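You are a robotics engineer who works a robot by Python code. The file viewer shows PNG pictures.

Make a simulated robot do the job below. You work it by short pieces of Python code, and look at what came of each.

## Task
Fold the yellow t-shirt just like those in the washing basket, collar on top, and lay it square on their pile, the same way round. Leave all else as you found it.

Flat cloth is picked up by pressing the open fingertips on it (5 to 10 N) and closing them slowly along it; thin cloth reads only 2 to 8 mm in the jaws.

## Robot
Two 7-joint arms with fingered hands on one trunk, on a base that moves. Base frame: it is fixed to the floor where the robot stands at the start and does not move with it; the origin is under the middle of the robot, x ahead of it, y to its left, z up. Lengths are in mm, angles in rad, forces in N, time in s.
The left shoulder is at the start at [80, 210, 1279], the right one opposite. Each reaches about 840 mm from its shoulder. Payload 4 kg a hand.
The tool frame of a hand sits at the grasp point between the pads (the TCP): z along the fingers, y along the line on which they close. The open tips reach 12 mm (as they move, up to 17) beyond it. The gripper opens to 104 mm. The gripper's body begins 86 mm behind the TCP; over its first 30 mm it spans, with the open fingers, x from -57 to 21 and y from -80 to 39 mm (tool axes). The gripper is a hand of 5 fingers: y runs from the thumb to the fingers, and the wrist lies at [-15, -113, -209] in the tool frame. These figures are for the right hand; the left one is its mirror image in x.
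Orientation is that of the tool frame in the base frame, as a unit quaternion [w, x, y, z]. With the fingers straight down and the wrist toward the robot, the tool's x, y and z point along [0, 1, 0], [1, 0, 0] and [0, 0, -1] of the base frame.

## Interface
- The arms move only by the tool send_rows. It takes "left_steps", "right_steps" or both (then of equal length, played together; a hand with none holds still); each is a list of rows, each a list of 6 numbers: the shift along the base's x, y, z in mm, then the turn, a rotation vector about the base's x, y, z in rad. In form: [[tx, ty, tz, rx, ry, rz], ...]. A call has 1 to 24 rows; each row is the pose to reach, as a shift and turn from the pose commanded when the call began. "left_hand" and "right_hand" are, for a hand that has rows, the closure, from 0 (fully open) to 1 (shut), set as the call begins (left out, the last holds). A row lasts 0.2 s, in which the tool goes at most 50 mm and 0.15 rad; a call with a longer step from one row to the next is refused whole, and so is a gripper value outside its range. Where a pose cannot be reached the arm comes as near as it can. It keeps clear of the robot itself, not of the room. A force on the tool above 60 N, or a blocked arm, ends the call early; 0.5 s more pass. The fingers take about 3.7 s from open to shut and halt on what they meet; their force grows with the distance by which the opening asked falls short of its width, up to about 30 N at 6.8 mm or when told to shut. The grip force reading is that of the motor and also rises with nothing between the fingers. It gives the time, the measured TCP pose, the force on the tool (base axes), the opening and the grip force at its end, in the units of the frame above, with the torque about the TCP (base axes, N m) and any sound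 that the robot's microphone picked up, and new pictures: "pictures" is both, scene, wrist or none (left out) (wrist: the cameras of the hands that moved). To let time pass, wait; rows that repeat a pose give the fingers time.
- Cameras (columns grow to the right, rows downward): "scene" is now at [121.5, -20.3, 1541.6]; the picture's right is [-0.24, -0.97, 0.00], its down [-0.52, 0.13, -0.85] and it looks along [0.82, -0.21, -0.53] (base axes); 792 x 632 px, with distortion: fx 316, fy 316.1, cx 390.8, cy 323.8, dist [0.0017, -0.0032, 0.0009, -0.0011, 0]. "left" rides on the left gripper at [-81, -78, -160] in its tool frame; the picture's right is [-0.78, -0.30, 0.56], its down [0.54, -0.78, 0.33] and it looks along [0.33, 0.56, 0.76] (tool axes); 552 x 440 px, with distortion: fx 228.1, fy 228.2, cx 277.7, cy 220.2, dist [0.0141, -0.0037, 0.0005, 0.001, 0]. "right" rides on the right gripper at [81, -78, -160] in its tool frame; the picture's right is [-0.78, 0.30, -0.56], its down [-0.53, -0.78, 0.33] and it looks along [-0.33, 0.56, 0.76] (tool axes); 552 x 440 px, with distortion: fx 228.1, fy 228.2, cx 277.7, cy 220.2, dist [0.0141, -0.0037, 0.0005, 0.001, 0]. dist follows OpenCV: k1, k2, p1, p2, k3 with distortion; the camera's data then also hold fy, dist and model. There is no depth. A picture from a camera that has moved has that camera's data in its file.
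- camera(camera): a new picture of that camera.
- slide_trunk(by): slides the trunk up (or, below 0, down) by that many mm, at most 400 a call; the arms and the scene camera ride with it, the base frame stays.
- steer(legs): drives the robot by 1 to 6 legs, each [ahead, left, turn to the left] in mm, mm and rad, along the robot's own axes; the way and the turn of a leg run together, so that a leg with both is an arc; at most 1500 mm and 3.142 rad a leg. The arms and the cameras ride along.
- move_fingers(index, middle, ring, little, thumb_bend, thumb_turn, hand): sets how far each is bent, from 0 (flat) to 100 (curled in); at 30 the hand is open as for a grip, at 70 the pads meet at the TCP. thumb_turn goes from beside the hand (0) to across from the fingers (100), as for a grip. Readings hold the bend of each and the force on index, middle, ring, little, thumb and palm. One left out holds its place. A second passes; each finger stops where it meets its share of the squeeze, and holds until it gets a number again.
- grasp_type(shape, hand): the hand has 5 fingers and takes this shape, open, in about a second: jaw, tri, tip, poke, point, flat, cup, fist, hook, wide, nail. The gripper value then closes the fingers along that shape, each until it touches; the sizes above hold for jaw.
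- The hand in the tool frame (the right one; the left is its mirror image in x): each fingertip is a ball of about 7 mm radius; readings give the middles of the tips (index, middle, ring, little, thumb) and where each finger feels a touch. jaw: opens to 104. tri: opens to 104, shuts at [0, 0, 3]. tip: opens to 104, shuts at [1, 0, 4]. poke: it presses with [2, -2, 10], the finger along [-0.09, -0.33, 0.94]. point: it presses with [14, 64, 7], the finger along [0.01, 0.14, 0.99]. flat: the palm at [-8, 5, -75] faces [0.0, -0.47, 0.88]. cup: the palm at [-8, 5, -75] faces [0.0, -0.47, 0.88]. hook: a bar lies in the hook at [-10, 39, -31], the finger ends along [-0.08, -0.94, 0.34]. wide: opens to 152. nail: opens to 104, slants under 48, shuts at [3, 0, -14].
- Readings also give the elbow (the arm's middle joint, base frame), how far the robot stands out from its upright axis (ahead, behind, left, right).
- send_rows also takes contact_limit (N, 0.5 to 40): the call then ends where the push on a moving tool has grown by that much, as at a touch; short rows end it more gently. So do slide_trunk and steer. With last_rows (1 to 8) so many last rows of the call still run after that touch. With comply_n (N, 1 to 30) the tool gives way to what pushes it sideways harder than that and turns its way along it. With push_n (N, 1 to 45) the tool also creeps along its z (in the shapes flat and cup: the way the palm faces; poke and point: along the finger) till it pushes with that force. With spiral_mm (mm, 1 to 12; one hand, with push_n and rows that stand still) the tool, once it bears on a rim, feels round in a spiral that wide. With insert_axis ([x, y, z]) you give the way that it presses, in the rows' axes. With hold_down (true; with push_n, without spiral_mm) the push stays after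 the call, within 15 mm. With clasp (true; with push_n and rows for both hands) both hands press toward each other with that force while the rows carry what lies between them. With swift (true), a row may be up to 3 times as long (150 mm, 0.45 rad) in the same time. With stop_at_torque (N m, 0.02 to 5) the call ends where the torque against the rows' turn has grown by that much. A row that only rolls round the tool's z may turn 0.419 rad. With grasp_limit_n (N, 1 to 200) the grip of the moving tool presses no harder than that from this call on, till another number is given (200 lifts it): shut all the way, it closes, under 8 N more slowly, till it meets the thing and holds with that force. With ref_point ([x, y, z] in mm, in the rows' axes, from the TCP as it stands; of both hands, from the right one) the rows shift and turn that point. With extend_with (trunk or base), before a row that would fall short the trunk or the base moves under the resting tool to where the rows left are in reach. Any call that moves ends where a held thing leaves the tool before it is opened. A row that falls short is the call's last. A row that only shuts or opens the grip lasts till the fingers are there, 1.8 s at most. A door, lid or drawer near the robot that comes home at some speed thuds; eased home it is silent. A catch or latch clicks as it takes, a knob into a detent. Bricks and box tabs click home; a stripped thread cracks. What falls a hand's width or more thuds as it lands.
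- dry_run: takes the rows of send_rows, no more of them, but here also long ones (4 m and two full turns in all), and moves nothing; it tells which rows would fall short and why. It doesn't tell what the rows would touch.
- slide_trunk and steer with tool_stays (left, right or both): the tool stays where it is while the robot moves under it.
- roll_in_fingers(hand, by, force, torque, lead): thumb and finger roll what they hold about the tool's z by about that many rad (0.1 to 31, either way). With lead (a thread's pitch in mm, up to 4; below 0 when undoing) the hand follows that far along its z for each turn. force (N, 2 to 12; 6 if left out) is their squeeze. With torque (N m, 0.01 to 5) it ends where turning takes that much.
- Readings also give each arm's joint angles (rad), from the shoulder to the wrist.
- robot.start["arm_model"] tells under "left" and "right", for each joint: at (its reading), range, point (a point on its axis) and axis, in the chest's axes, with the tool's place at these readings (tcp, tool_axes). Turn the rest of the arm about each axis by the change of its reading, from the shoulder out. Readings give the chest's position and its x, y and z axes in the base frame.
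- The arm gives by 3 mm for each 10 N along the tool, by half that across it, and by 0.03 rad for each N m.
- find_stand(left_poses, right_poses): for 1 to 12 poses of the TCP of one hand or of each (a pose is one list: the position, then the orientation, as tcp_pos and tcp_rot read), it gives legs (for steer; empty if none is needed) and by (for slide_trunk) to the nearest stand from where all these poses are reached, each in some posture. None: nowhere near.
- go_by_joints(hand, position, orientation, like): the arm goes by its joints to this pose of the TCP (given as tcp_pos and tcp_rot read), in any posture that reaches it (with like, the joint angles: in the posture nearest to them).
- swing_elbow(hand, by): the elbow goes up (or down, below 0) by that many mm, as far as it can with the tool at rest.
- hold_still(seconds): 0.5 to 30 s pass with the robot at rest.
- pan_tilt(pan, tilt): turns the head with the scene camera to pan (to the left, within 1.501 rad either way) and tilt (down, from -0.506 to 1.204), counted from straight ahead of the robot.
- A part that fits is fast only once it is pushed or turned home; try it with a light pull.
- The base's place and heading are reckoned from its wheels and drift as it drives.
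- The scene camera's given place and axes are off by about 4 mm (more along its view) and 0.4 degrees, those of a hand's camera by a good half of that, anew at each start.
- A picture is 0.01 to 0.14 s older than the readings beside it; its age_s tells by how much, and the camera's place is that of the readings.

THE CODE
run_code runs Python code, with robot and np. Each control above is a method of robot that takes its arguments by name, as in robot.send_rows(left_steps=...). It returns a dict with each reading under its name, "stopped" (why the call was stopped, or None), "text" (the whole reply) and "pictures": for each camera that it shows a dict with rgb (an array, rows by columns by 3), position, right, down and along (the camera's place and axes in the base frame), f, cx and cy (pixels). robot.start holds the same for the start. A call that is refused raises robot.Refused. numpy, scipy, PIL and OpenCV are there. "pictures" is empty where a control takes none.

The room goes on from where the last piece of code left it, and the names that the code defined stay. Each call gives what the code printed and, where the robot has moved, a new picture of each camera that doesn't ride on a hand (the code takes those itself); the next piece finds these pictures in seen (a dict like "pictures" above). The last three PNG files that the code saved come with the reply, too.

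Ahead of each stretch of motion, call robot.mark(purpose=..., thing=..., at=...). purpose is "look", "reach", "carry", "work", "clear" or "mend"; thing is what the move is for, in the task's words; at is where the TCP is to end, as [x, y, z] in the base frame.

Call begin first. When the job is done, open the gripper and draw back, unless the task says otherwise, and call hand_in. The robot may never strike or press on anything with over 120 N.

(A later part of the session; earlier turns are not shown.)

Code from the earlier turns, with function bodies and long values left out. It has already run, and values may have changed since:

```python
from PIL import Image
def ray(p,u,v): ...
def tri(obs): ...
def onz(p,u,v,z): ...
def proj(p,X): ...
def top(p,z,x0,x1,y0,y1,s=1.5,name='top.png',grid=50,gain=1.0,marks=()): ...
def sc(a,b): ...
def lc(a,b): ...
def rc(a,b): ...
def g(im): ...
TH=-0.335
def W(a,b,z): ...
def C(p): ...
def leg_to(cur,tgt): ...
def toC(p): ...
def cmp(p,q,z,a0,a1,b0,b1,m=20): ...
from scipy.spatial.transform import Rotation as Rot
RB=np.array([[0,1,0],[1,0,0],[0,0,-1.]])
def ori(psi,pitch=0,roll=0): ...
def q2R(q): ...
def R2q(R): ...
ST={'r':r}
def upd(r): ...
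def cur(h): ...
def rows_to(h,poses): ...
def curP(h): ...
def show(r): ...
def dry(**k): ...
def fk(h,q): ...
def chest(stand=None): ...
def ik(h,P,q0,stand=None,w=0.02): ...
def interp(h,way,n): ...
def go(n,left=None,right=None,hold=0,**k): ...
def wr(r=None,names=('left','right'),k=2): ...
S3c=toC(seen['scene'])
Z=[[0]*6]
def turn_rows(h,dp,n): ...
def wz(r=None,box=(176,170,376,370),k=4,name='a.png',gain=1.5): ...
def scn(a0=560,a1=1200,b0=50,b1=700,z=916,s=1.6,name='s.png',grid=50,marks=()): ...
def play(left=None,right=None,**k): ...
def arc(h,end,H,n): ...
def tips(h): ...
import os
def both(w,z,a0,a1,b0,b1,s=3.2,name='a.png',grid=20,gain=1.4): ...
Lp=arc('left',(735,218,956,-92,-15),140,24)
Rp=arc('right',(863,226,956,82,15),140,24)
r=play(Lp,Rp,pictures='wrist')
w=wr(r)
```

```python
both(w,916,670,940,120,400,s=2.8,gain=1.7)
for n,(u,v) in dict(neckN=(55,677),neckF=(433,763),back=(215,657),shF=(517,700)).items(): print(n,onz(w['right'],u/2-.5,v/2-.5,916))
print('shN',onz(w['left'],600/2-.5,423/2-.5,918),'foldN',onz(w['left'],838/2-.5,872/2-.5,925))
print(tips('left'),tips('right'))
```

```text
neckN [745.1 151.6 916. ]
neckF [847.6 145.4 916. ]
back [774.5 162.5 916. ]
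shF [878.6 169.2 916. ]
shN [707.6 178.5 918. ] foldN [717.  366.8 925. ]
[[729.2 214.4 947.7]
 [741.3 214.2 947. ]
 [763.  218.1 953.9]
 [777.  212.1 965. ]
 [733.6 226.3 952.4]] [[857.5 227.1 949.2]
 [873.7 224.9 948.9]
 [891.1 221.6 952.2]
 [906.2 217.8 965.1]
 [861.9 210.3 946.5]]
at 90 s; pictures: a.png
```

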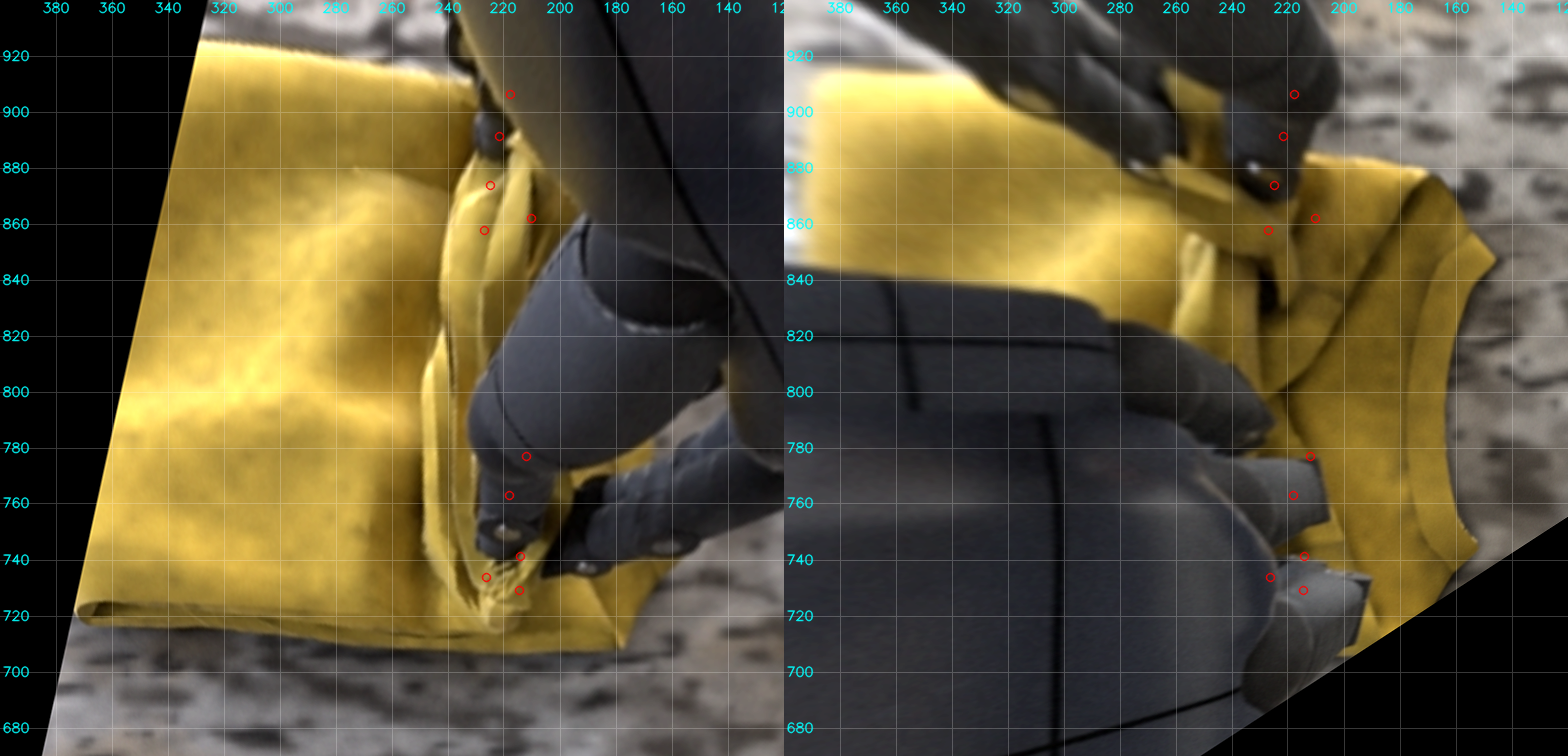

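```python
robot.mark(purpose='clear',thing='hem of the yellow t-shirt',at=W(850,120,1010).tolist())
bs=[0,3,7,10,14,19,26,35,46,58,71,85,98,108,114,116];zs=[953,951,950,950,949,949,948,947,946,945,944,943,946,960,982,1005];ps=[15,15,14,12,10,8,6,4,2,0,0,0,0,0,0,0]
Lp=[(735-.05*b,216-b,z,-92,-p) for b,z,p in zip(bs,zs,ps)]
Rp=[(863-.05*b,223-b,z,82,p) for b,z,p in zip(bs,zs,ps)]
dry(left=Lp,right=Rp)
r=play(Lp,Rp,left_hand=.58,right_hand=.58,pictures='wrist')
w=wr(r);S16=scn(620,1000,60,460,s=3,z=925)
```

```text
every row is in reach
left fingertips at the last pose, as now bent (base frame): [[713.0, -150.0, 999.0], [725.0, -153.0, 999.0], [747.0, -155.0, 1004.0], [760.0, -162.0, 1016.0], [722.0, -138.0, 1001.0]]
right fingertips at the last pose, as now bent (base frame): [[838.0, -179.0, 1001.0], [853.0, -185.0, 1000.0], [869.0, -193.0, 1005.0], [883.0, -199.0, 1017.0], [836.0, -196.0, 1002.0]]
t 93.5 stopped None
left [ 728.8  100.1 1004.1  -91.9   -0.1   -0.2] F [0.2, -1.1, 1.3] w 43.7 gf 0.0 ff [0.1, 0.0, 0.1, 0.1, 0.0, 0.0] elb [ 616.   484.4 1182. ]
right [ 856.6  106.6 1004.6   81.9   -0.     0.1] F [0.5, -0.6, -0.4] w 43.3 gf 0.1 ff [0.1, 0.0, 0.0, 0.0, 0.0, 0.0] elb [ 562.5   11.6 1138. ]
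at 93 s; pictures: scene, left.png, right.png, s.png
```

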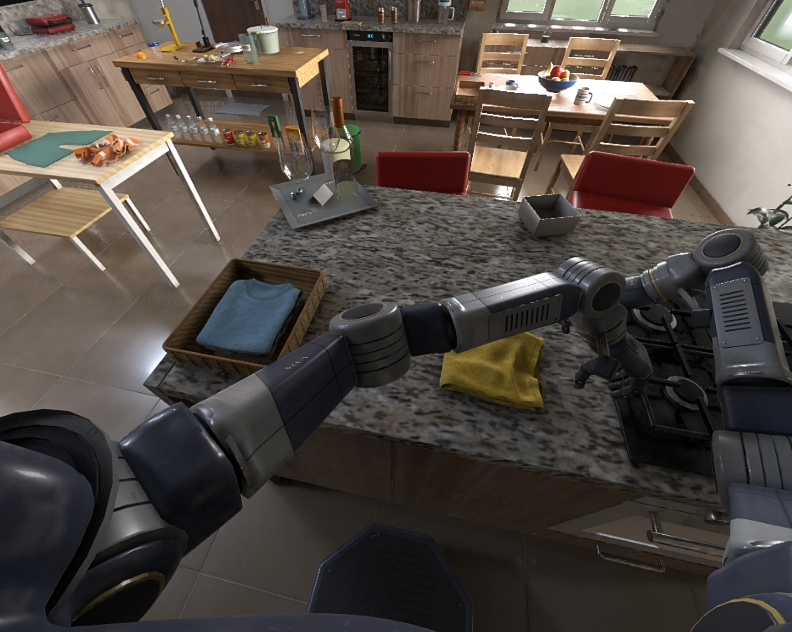

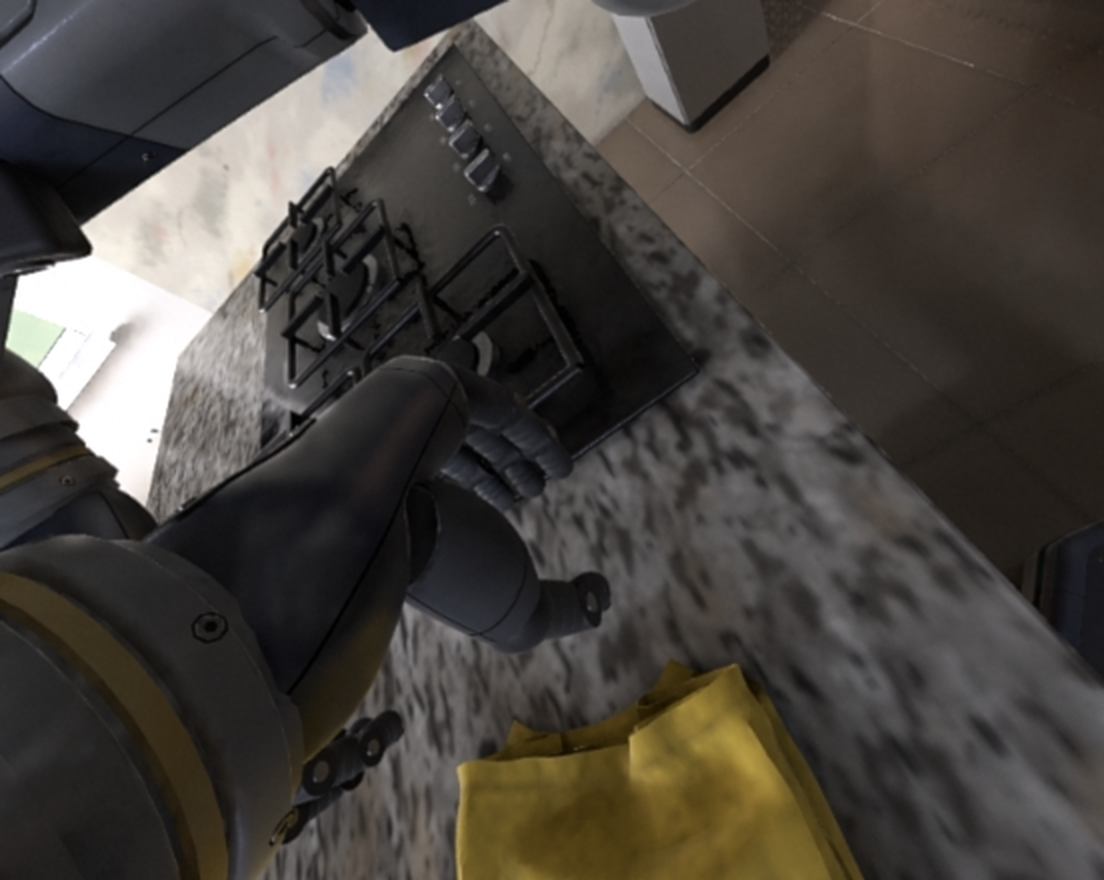

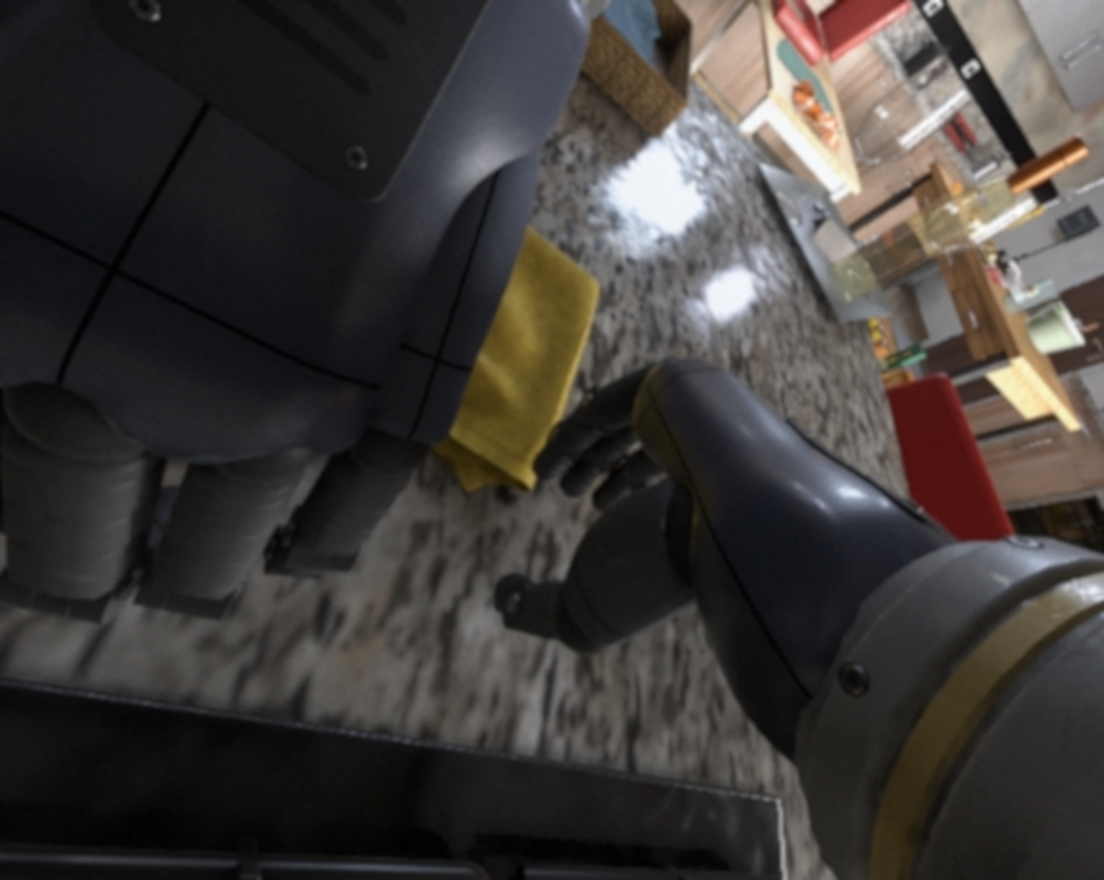

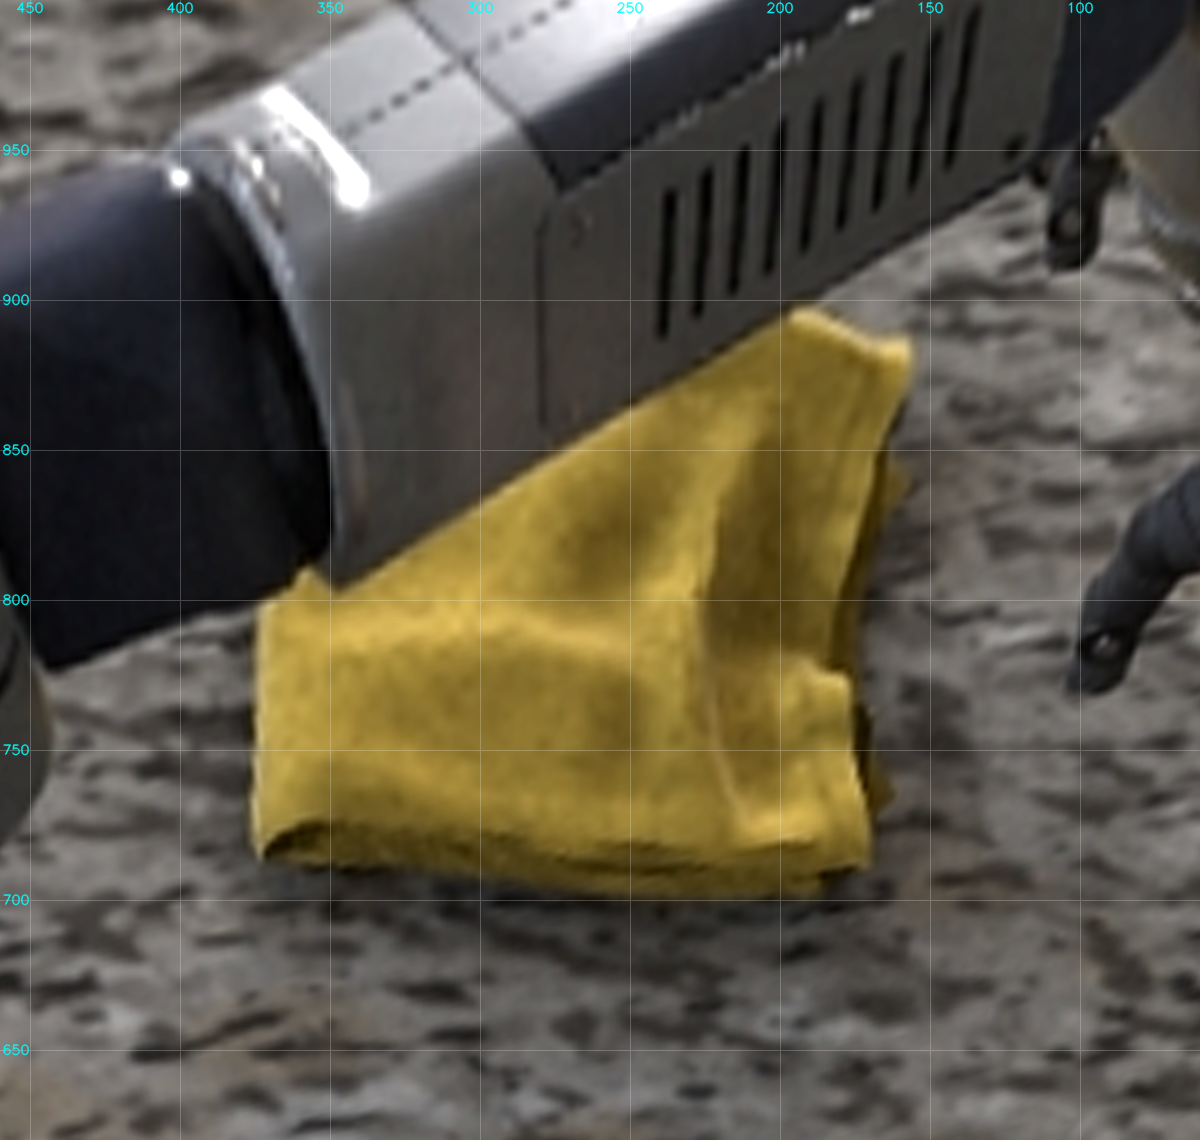

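```python
for toe,roll in((10,0),(15,0),(20,0),(25,0),(30,0),(15,8),(20,5)):
    L=[(730,400,1050,-60),(780,560,1050,-toe,0,-roll),(780,460,1050,-toe,0,-roll)];R=[(800,100,1050,50),(780,200,1050,toe,0,roll),(780,340,1050,toe,0,roll)]
    t=robot.dry_run(left_steps=rows_to('left',L),right_steps=rows_to('right',R))['text'];print(toe,roll,t.split('\n')[0][:220])
qL=np.array(ST['r']['left_joint angles']);qR=np.array(ST['r']['right_joint angles']);print(qL,qR)
for stand in[(280,200,20,1279),(280,120,25,1279),(280,60,35,1279),(280,120,35,1330),(270,0,45,1279),(270,0,45,1340)]:
    print(stand)
    for z in(925,1180):
        print('  L',ik('left',(737,175,z,62),np.array([0.3,1,-0.8,1.2,0.7,-1.5,0.3]),stand),'R',ik('right',(857,170,z,112),np.array([0.5,1,-1,1.4,0.7,-1.5,-0.8]),stand))
```

```text
10 0 every row is in reach
15 0 every row is in reach
20 0 every row is in reach
25 0 every row is in reach
30 0 every row is in reach
15 8 every row is in reach
20 5 every row is in reach
[-0.513  1.274 -1.035  0.67   1.319 -1.096 -0.607] [ 0.677  1.127 -0.763  0.857  1.344 -1.717 -1.412]
(280, 200, 20, 1279)
  L (array([-0.74,  1.04, -0.94,  0.8 ,  0.19, -1.88,  1.99]), 0.0, array([ 521.1,  342.3, 1117.2])) R (array([ 0.6 ,  0.9 , -0.76,  0.97,  1.22, -1.69, -1.52]), 0.0, array([ 639.7,  -42. , 1080.7]))
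  L (array([-0.63,  1.87, -1.73,  0.86,  1.35, -2.01,  2.07]), 0.0, array([ 560.4,  361.2, 1372.2])) R (array([ 0.57,  1.38, -0.64,  1.03,  1.52, -2.01, -1.12]), 0.0, array([ 706.5,  -47.2, 1205.5]))
(280, 120, 25, 1279)
  L (array([-0.58,  0.94, -0.95,  1.01,  0.11, -1.89,  1.86]), 0.0, array([ 497.8,  324.8, 1094.2])) R (array([ 0.56,  0.88, -0.76,  1.  ,  1.21, -1.61, -1.4 ]), 0.0, array([ 659. ,  -79.6, 1077.9]))
  L (array([-0.45,  1.85, -1.61,  1.06,  1.26, -2.01,  2.01]), 0.0, array([ 550. ,  356.2, 1363.3])) R (array([ 0.48,  1.34, -0.54,  1.05,  1.39, -1.99, -1.02]), 0.0, array([ 726.6,  -61.2, 1193.7]))
(280, 60, 35, 1279)
  L (array([-0.59,  0.96, -0.98,  0.99,  0.12, -1.79,  1.74]), 0.0, array([ 462.8,  296.4, 1098.8])) R (array([ 0.69,  0.83, -0.75,  1.09,  1.17, -1.59, -1.31]), 0.0, array([ 674.6,  -99.3, 1066.3]))
  L (array([-0.48,  1.75, -1.43,  1.05,  1.02, -2.01,  1.82]), 0.0, array([ 514.4,  331.9, 1329.7])) R (array([ 0.59,  1.3 , -0.53,  1.14,  1.37, -1.97, -0.92]), 0.0, array([ 749.2,  -73.8, 1182.8]))
(280, 120, 35, 1330)
  L (array([-0.81,  1.  , -1.01,  0.7 ,  0.18, -1.64,  1.88]), 0.0, array([ 468. ,  302.8, 1158.6])) R (array([ 0.84,  0.74, -0.78,  1.07,  1.14, -1.59, -1.49]), 0.0, array([ 647.3,  -64.9, 1098.1]))
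  L (array([-0.66,  1.6 , -1.37,  0.94,  0.85, -2.01,  1.87]), 0.0, array([ 524. ,  338.8, 1334.6])) R (array([ 0.76,  1.15, -0.56,  1.27,  1.37, -2.  , -1.02]), 0.0, array([ 726.8,  -58.7, 1192. ]))
(270, 0, 45, 1279)
  L (array([-0.65,  1.03, -1.  ,  0.86,  0.16, -1.63,  1.62]), 0.0, array([ 423.8,  252.8, 1115.6])) R (array([ 0.8 ,  0.82, -0.73,  1.1 ,  1.14, -1.57, -1.27]), 0.0, array([ 683.3, -109.9, 1063.7]))
  L (array([-0.62,  1.55, -1.02,  0.92,  0.49, -2.01,  1.46]), 0.0, array([ 470. ,  266.9, 1262.6])) R (array([ 0.7 ,  1.29, -0.51,  1.15,  1.33, -1.96, -0.88]), 0.0, array([ 757.6,  -79.7, 1180.4]))
(270, 0, 45, 1340)
  L (array([-0.7 ,  0.97, -1.03,  0.71,  0.15, -1.47,  1.68]), 0.0, array([ 417. ,  241. , 1163.8])) R (array([ 0.78,  0.76, -0.74,  0.97,  1.12, -1.45, -1.39]), 0.0, array([ 670.9, -106.1, 1113.1]))
  L (array([-0.64,  1.35, -0.9 ,  0.98,  0.28, -1.97,  1.44]), 0.0, array([ 462.1,  259.1, 1264.3])) R (array([ 0.74,  1.15, -0.57,  1.2 ,  1.28, -1.88, -0.95]), 0.0, array([ 741.7,  -91.9, 1203.3]))
at 93 s; pictures: scene
```

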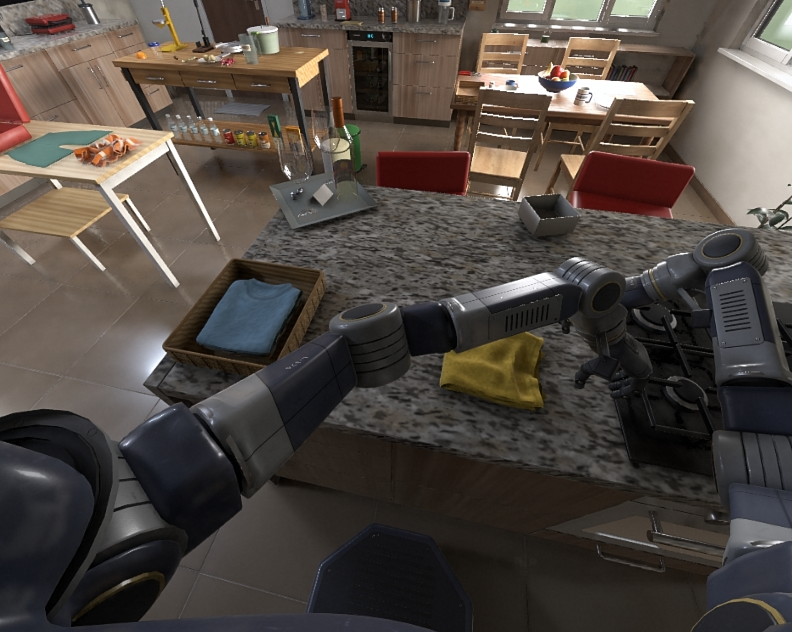

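```python
print('grate',tri([(w['left'],582/2-.5,366/2-.5),(S3c,665,437)]),tri([(w['left'],503/2-.5,229/2-.5),(S3c,768,442)]))
def spheres(h,p,R):
    sx=1 if h=='right' else -1
    S=[((81,-78,-160),23),((55,-80,-163),10),((30,-82,-165),12),((-15,-113,-209),55),((-15,-75,-160),45),((-17,-35,-110),40),((2,15,-75),22),((-36,15,-75),22),((8,40,-45),13),((-40,40,-45),13),((6,38,0),9),((-28,38,0),9),((0,-40,0),9),((0,-55,-55),22)]
    return np.array([p+R.apply([c[0]*sx,c[1],c[2]]) for c,_ in S]),np.array([x for _,x in S])
def gap(pl,Rl,pr,Rr):
    a,ra=spheres('left',pl,Rl);b,rb=spheres('right',pr,Rr)
    D=np.linalg.norm(a[:,None]-b[None],axis=-1)-ra[:,None]-rb[None];i=np.unravel_index(D.argmin(),D.shape);return round(D.min()),tuple(map(int,i))
def gapP(L,R): return gap(W(*L[:3]),ori(*L[3:]),W(*R[:3]),ori(*R[3:]))
def toP(pc,Rm):
    e=(Rm*Rot.from_matrix(RB).inv()).as_euler('ZYX',degrees=True);return np.r_[pc,e[0],-e[1],e[2]]
def pair(a,b,z,yaw,pitch=0,half=64,toe=20,roll=6):
    G=Rot.from_euler('z',np.radians(yaw))*Rot.from_euler('y',-np.radians(pitch));out=[]
    for s in(1,-1):
        Rm=G*Rot.from_euler('z',np.radians(-s*toe))*Rot.from_euler('x',np.radians(-s*roll))*Rot.from_matrix(RB)
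        out.append(toP(np.array([a,b,z])+G.apply([0,s*half,0]),Rm))
    return out
print('now',gap(*cur('left'),*cur('right')))
for toe,roll,half in((20,6,64),(22,6,64),(20,6,61),(25,6,61)):
    L,R=pair(797,184,925,87,0,half,toe,roll);print(L.round(),R.round(),gapP(L,R),C(W(*R[:3])+ori(*R[3:]).apply([81,-78,-160])),C(W(*L[:3])+ori(*L[3:]).apply([-81,-78,-160])))
```

```text
grate (array([ 725.3, -100.6,  853.7]), [0.7, 0.7]) (array([ 710.1, -215.3,  938.6]), [0.2, 0.2])
now (45, (5, 0))
[733. 187. 925.  67.  -0.  -6.] [861. 181. 925. 107.  -0.   6.] (15, (0, 0)) [ 822.7   87.4 1092.6] [ 761.4   90.6 1092.6]
[733. 187. 925.  65.  -0.  -6.] [861. 181. 925. 109.  -0.   6.] (22, (0, 0)) [ 826.    86.1 1092.6] [ 758.    89.7 1092.6]
[736. 187. 925.  67.  -0.  -6.] [858. 181. 925. 107.  -0.   6.] (9, (0, 0)) [ 819.7   87.6 1092.6] [ 764.4   90.5 1092.6]
[736. 187. 925.  62.  -0.  -6.] [858. 181. 925. 112.  -0.   6.] (26, (0, 0)) [ 828.    84.6 1092.6] [ 755.8   88.4 1092.6]
at 93 s; pictures: none, as the robot has not moved
```

```python
robot.mark(purpose='reach',thing='collar end of the folded yellow t-shirt',at=W(861,181,926).tolist())
t=W(272,115,0)
leg=leg_to(ST['r']['robot x, y, heading'],(t[0],t[1],TH+np.radians(26)));print(leg)
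r=robot.steer(legs=[leg],tool_stays='both');show(r);print(r['robot x, y, heading'],C(np.r_[r['robot x, y, heading'][:2],0]),r['left_joint angles'],r['right_joint angles'])
S17=scn(620,1000,60,460,s=3,z=925)
```

```text
[-74.80430334057502, -274.2623448215723, 0.4407856055185257]
t 99.5 stopped None
left [ 730.6  104.5 1005.   -91.7   -0.1   -0.2] F [-1.0, -0.5, 1.3] w 43.7 gf 0.0 ff [0.0, 0.1, 0.0, 0.1, 0.0, 0.0] elb [ 516.8  401.2 1150. ]
right [ 857.9  111.8 1004.8   82.3   -0.1   -0.1] F [0.5, -0.7, 1.5] w 43.3 gf 0.1 ff [0.0, 0.0, 0.0, 0.1, 0.0, 0.0] elb [ 628.  -137.2 1071. ]
[296.0, 20.8, 0.119] [272.7 117.    0. ] [-0.291, 1.161, -1.002, 0.965, 1.436, -1.384, -0.979] [0.869, 0.852, -0.801, 1.442, 1.148, -1.597, -0.819]
at 100 s; pictures: scene, s.png
```

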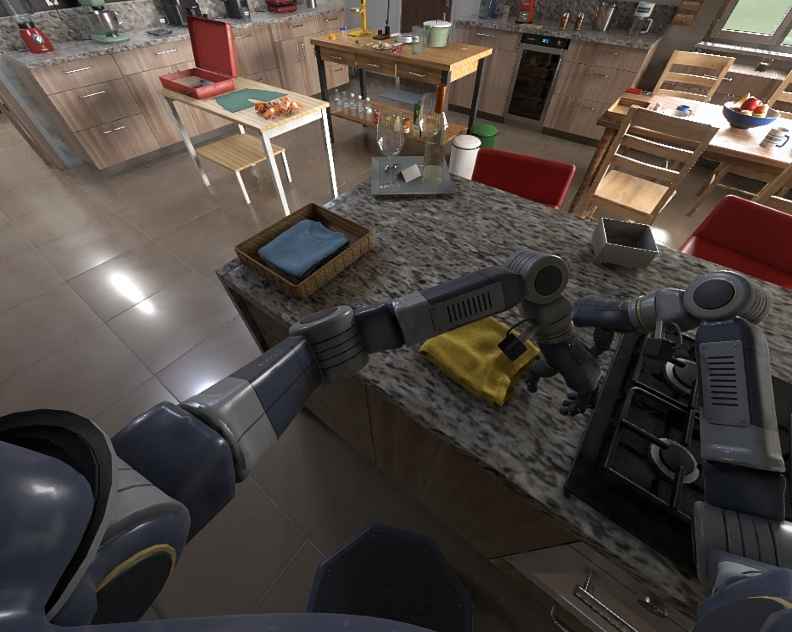

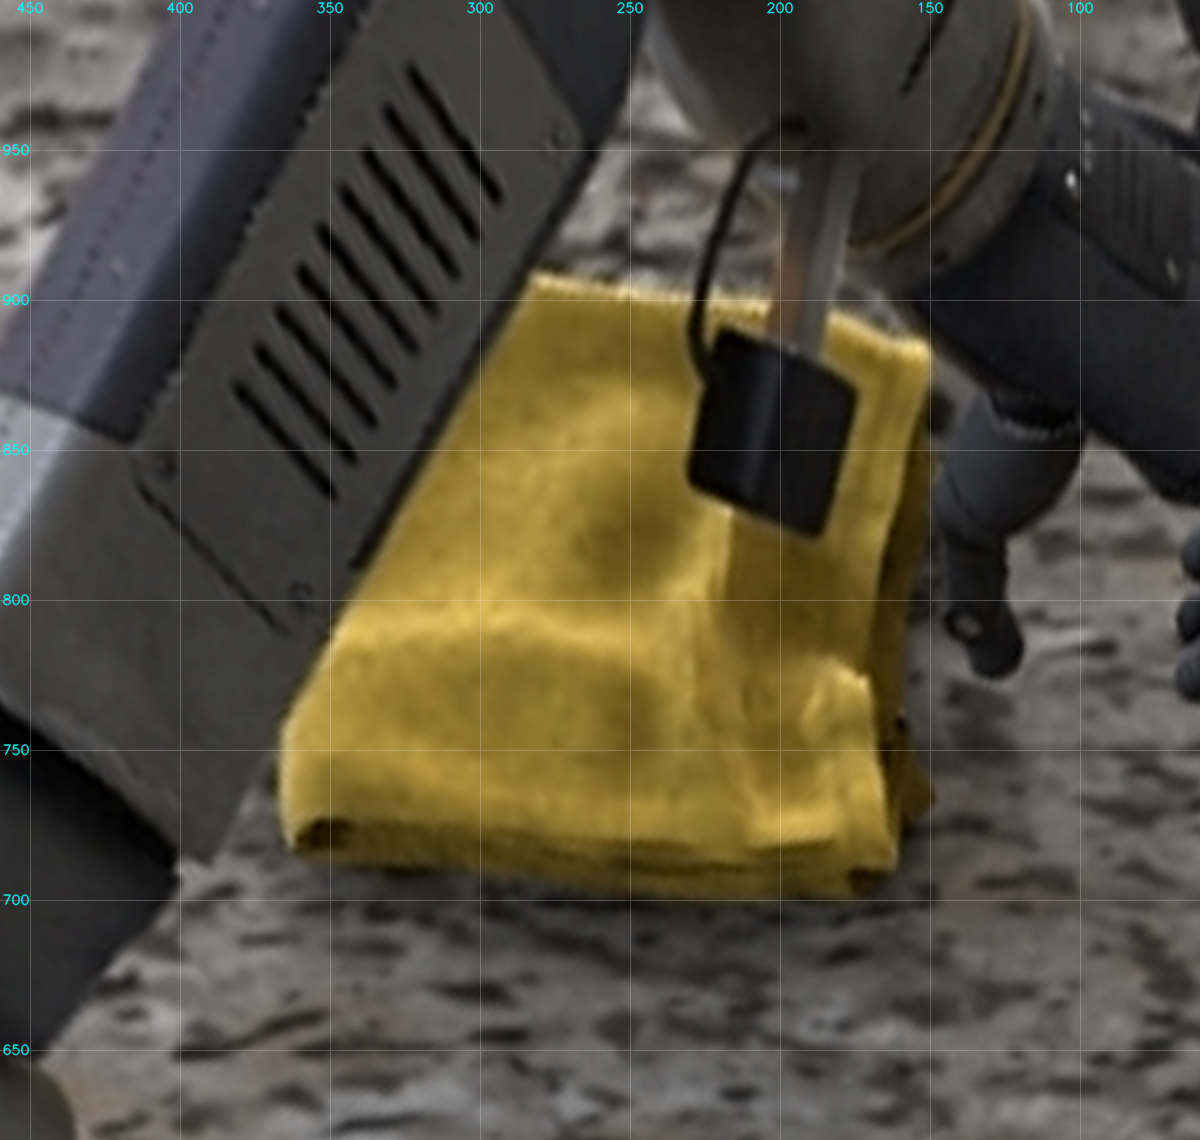

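```python
Lh,Rh=pair(797,178,968,86,0,70,22,6)
Lp=interp('left',[(712,150,1005,-20,0,-2),(712,178,990,45,0,-5),Lh],24)
Rp=interp('right',[(890,135,1002,95,0,2),(885,165,988,106,0,5),Rh],24)
print([gapP(l,r_)[0] for l,r_ in zip(Lp,Rp)])
print(max(abs(np.diff([p[3] for p in Lp]))))
dry(left=Lp,right=Rp)
```

```text
[48, 50, 52, 56, 62, 66, 69, 72, 78, 82, 89, 92, 96, 101, 99, 97, 97, 97, 98, 88, 72, 57, 44, 34]
8.097072670592244
every row is in reach
left fingertips at the last pose, as now bent (base frame): [[772.0, -50.0, 964.0], [760.0, -38.0, 963.0], [749.0, -26.0, 965.0], [738.0, -13.0, 975.0], [726.0, -87.0, 965.0]]
right fingertips at the last pose, as now bent (base frame): [[870.0, -92.0, 964.0], [887.0, -92.0, 963.0], [904.0, -93.0, 964.0], [920.0, -91.0, 975.0], [875.0, -151.0, 965.0]]
at 100 s; pictures: scene
```

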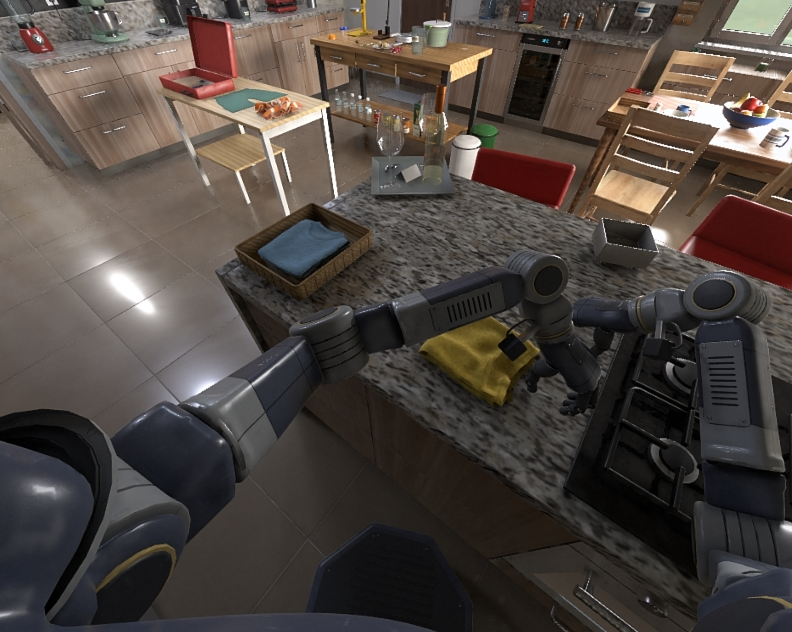

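```python
r=play(Lp,Rp,left_hand=.38,right_hand=.38,pictures='wrist');print(r['left_joint angles'],r['right_joint angles'])
w=wr(r);both(w,920,670,940,110,390,s=2.8,gain=1.5)
```

```text
t 104.8 stopped None
left [727.2 183.5 967.6  64.1   0.1  -5.8] F [-0.9, 1.5, 2.2] w 63.8 gf 0.1 ff [0.0, 0.0, 0.1, 0.0, 0.0, 0.0] elb [ 485.4  339.4 1090. ]
right [866.6 173.6 967.5 108.1  -0.1   5.8] F [1.0, -1.2, 2.0] w 63.8 gf 0.1 ff [0.0, 0.0, 0.0, 0.0, 0.0, 0.0] elb [ 682.2  -77.  1112. ]
[-0.529, 0.927, -0.927, 1.206, 0.049, -1.981, 1.887] [0.557, 1.025, -0.798, 0.922, 1.319, -1.66, -1.257]
at 105 s; pictures: scene, left.png, right.png, a.png
```

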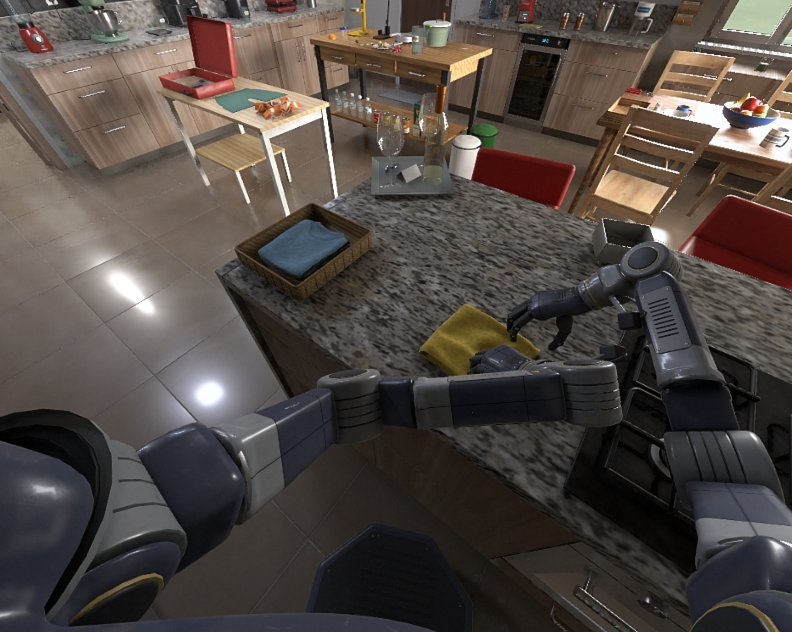

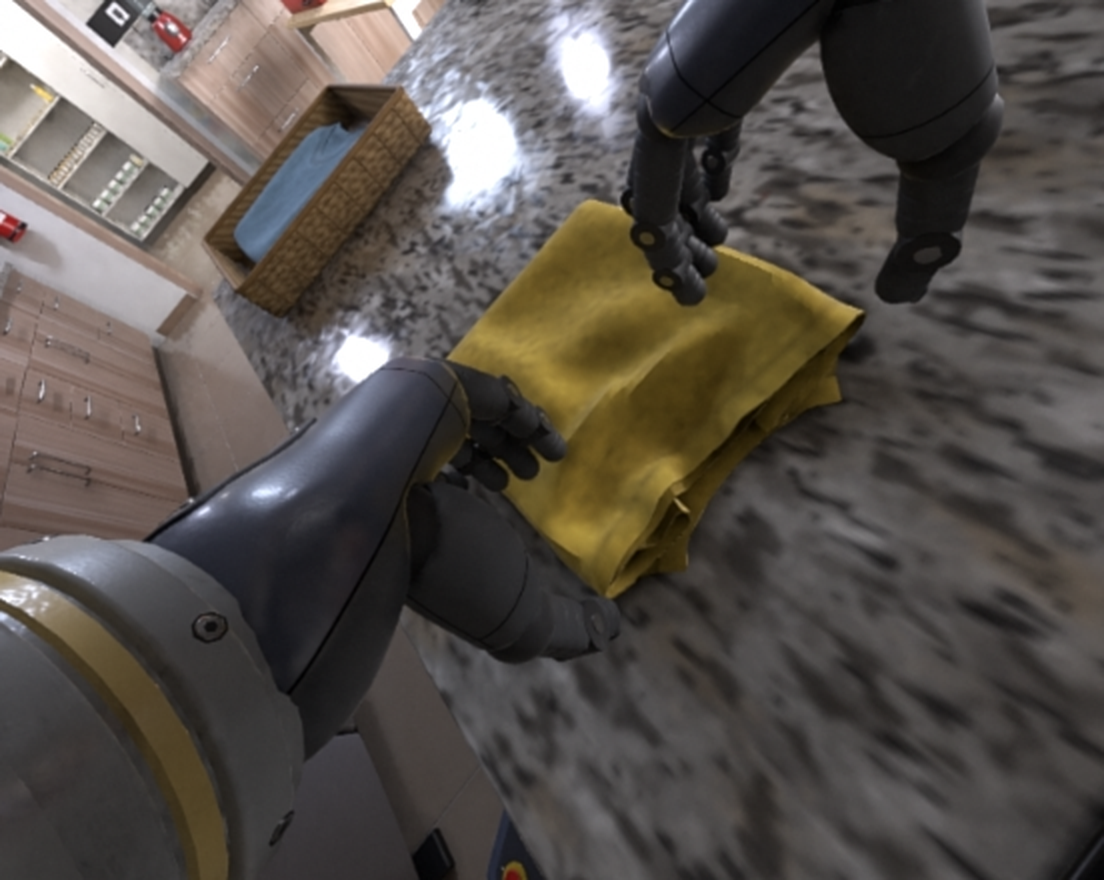

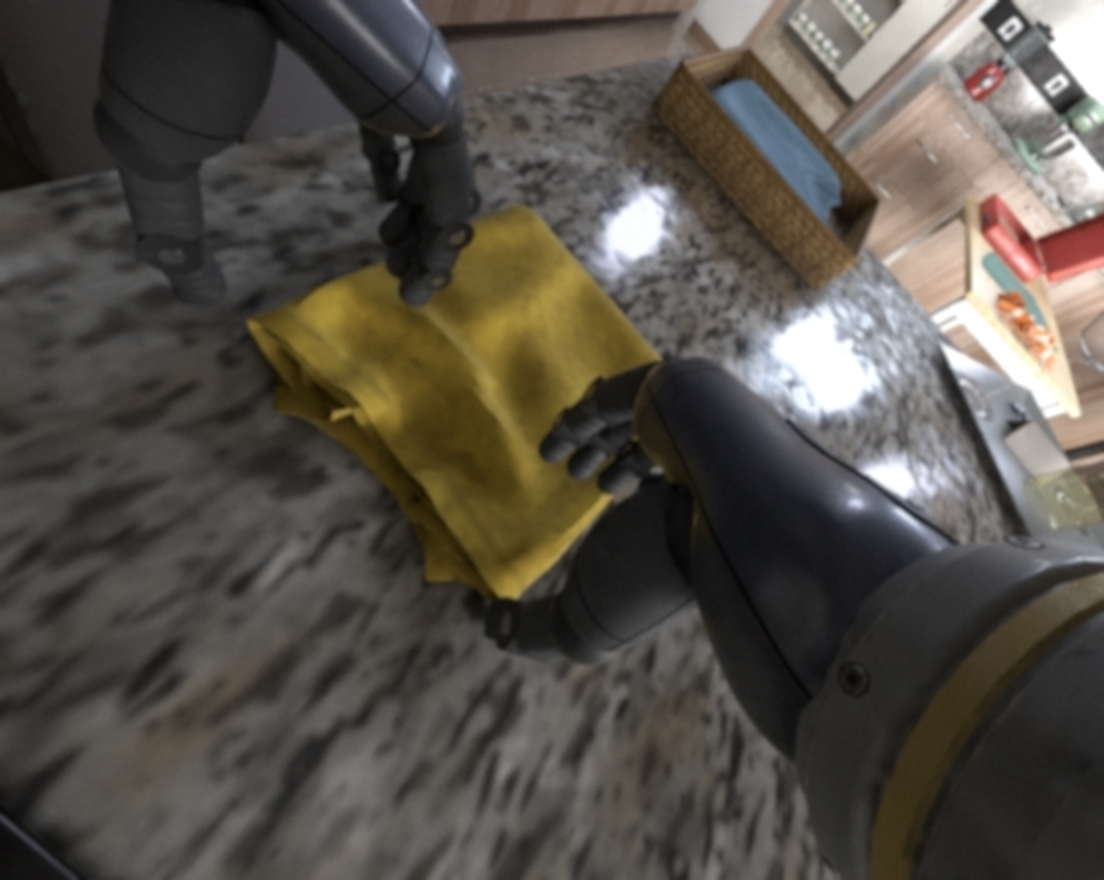

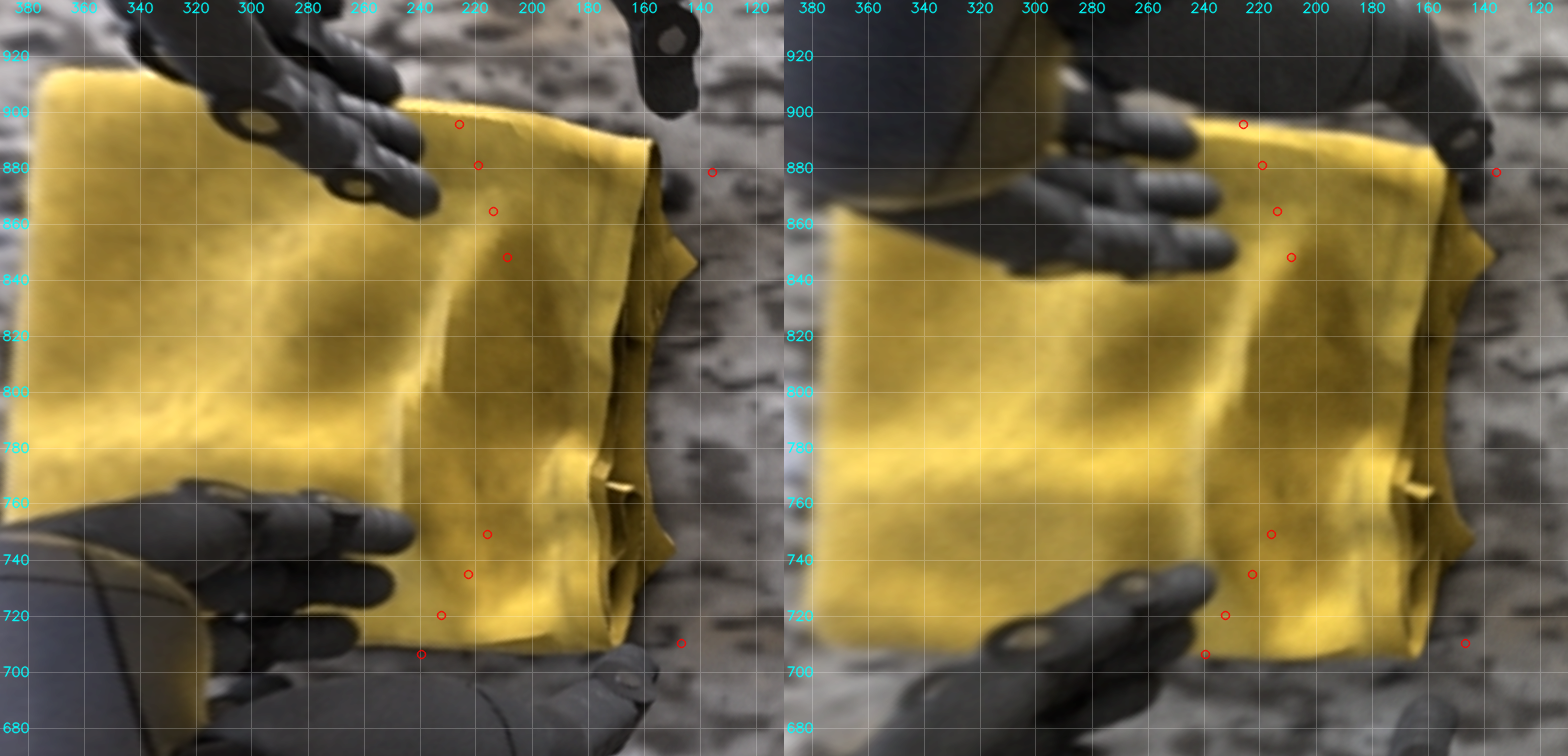

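```python
L1_,R1_=pair(797.5,172,950,86,3,68,16,9);L2_,R2_=pair(797.5,172,932,86,4,68,16,9)
print(gapP(L2_,R2_),gapP(*pair(797.5,172,932,86,4,61,16,9)))
Lp=interp('left',[L1_,L2_],6);Rp=interp('right',[R1_,R2_],6);dry(left=Lp,right=Rp)
r=play(Lp,Rp)
r=robot.send_rows(left_steps=Z*6,right_steps=Z*6,push_n=9,pictures='wrist');show(r)
print(tips('left'),tips('right'))
w=wr(r)
```

```text
(27, (0, 0)) (13, (0, 0))
every row is in reach
left fingertips at the last pose, as now bent (base frame): [[777.0, -47.0, 932.0], [764.0, -36.0, 929.0], [752.0, -25.0, 931.0], [739.0, -14.0, 941.0], [722.0, -104.0, 926.0]]
right fingertips at the last pose, as now bent (base frame): [[871.0, -87.0, 932.0], [887.0, -89.0, 929.0], [905.0, -91.0, 930.0], [921.0, -92.0, 941.0], [867.0, -166.0, 927.0]]
t 106.6 stopped None
left [729.5 175.9 932.   69.8   3.8  -7.9] F [-0.3, -0.1, 1.1] w 63.8 gf 0.1 ff [0.0, 0.0, 0.0, 0.0, 0.0, 0.0] elb [ 478.4  320.1 1083. ]
right [866.  167.3 932.  102.    3.8   7.9] F [0.5, -0.5, 2.3] w 63.8 gf 0.1 ff [0.1, 0.0, 0.0, 0.0, 0.1, 0.0] elb [ 666.2  -82.6 1092. ]
t 108.3 stopped None
left [730.8 177.  926.5  70.    4.2  -7.9] F [-1.5, -0.7, 7.9] w 64.2 gf 0.0 ff [0.0, 0.0, 0.1, 0.0, 0.0, 0.1] elb [ 477.4  319.7 1082. ]
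right [864.6 167.2 926.9 101.9   4.2   7.7] F [1.1, -1.2, 6.8] w 64.6 gf 0.0 ff [0.1, 0.0, 0.0, 0.0, 0.1, 0.0] elb [ 664.   -82.3 1089. ]
[[749.5 211.5 925.9]
 [735.  217.7 924.9]
 [718.5 224.3 926. ]
 [703.7 230.  935.2]
 [717.8 138.8 921.1]] [[849.8 204.3 926.5]
 [866.7 207.9 924. ]
 [883.2 212.  926.4]
 [899.3 215.7 936.6]
 [872.2 128.4 921.2]]
at 108 s; pictures: scene, left.png, right.png
```

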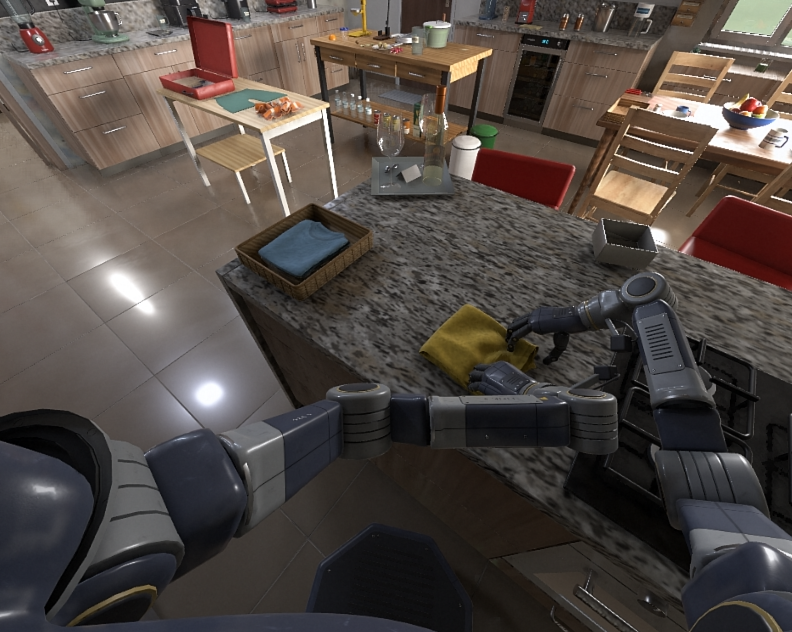

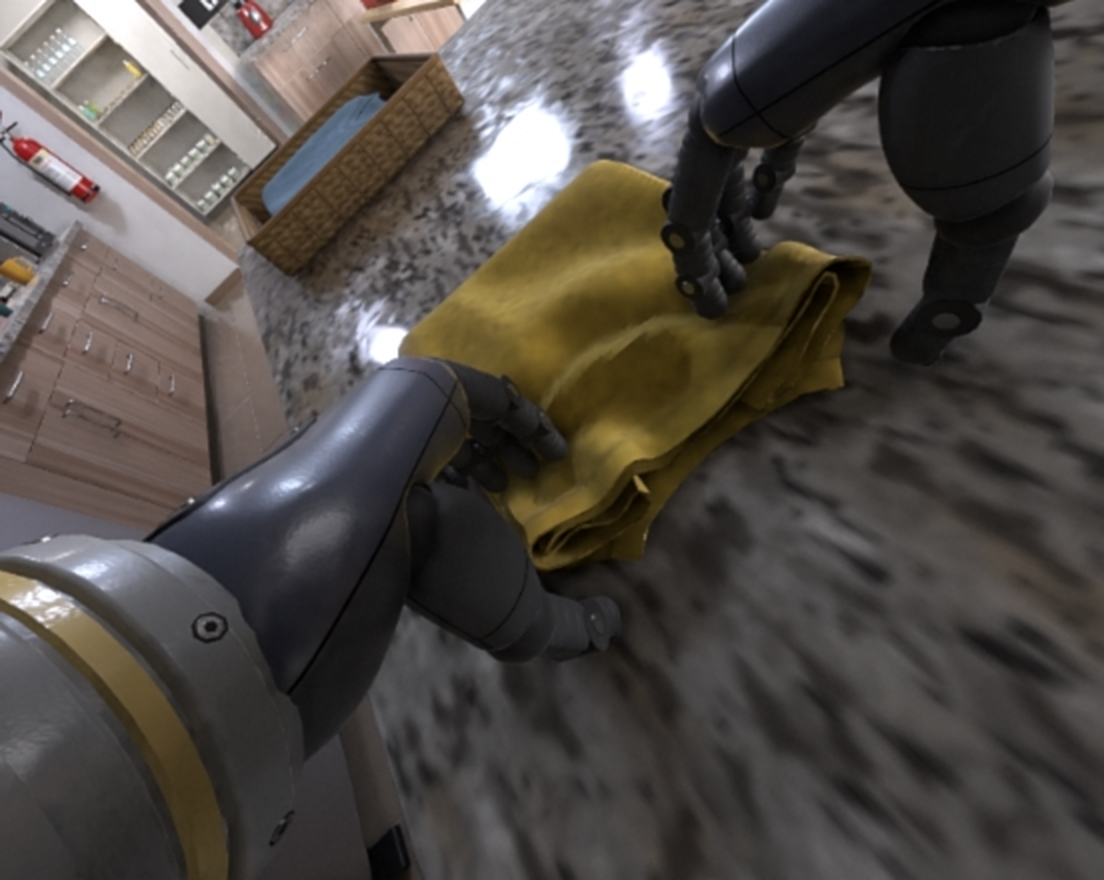

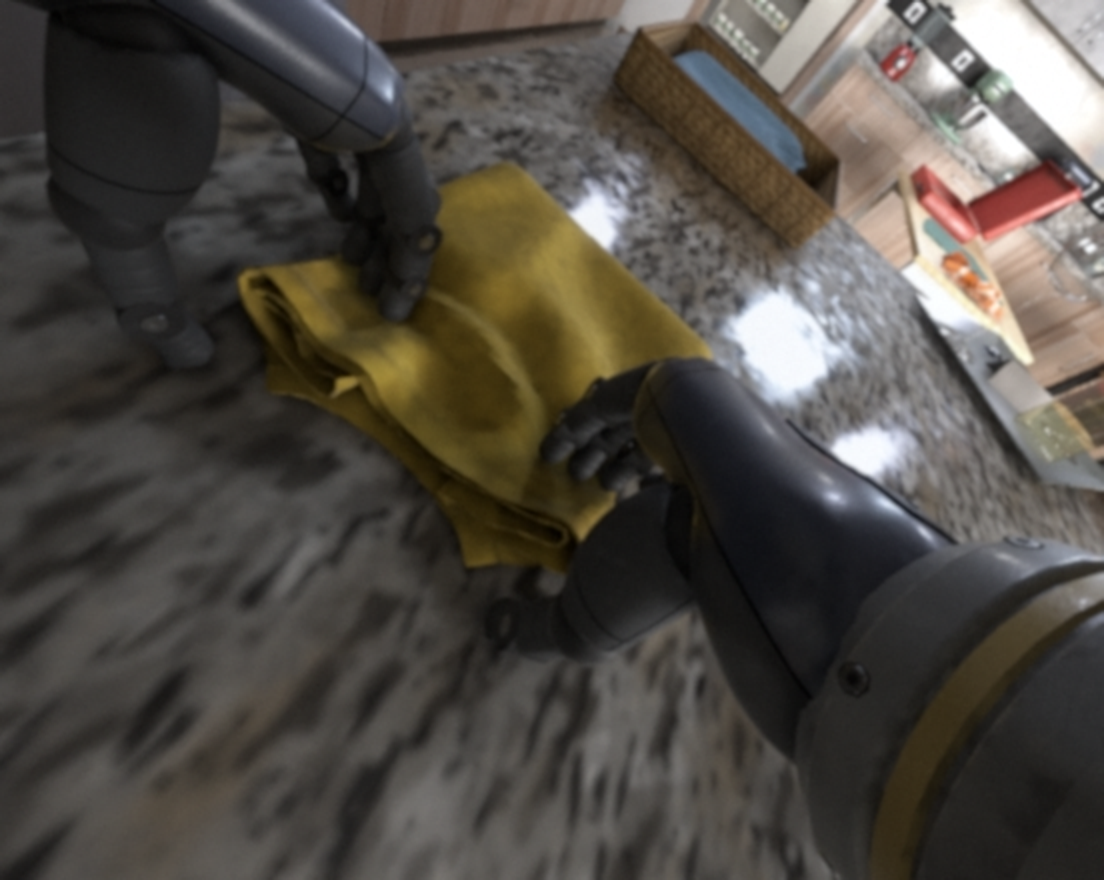

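```python
def close_rows(h,sgn):
    P=curP(h);R0_=ori(*P[3:]);out=[]
    dp=[1.5,2.5,3.2,3.8,4.5,5.2,6,6.8,7.5,7.5,7.5,7.5]
    for i in range(12):
        lat=6*min(1,(i+1)/11)*sgn
        out.append(list(map(float,np.r_[W(lat*np.cos(np.radians(4)),-lat*np.sin(np.radians(4)),-0.7),(ori(P[3],P[4]+dp[i],P[5])*R0_.inv()).as_rotvec()])))
    return out
r=robot.send_rows(left_steps=close_rows('left',1),right_steps=close_rows('right',-1),push_n=9,left_hand=1,right_hand=1,pictures='wrist');show(r)
print(r['left_fingertips'],r['right_fingertips'],gap(*cur('left'),*cur('right')))
w=wr(r)
```

```text
t 111.2 stopped None
left [737.8 176.9 927.3  69.9  11.6  -8.1] F [1.8, 2.3, 7.8] w 4.6 gf 29.9 ff [0.1, 0.0, 0.1, 0.0, 0.0, 0.1] elb [ 482.1  303.4 1090. ]
right [858.2 169.4 928.  101.9  11.7   7.6] F [0.9, -0.4, 9.6] w 1.5 gf 22.2 ff [0.0, 0.0, 0.0, 0.0, 0.0, 0.0] elb [ 653.6  -85.9 1078. ]
[[-6.2, 4.1, 3.6], [11.7, 11.0, 3.2], [28.7, 3.9, 1.0], [43.2, 5.3, -12.2], [-2.0, -12.9, 2.8]] [[7.2, 4.3, 3.8], [-11.4, 9.9, 4.2], [-27.9, 3.2, 0.8], [-42.7, 2.1, -11.7], [1.1, -16.3, 3.4]] (23, (0, 0))
at 112 s; pictures: scene, left.png, right.png
```

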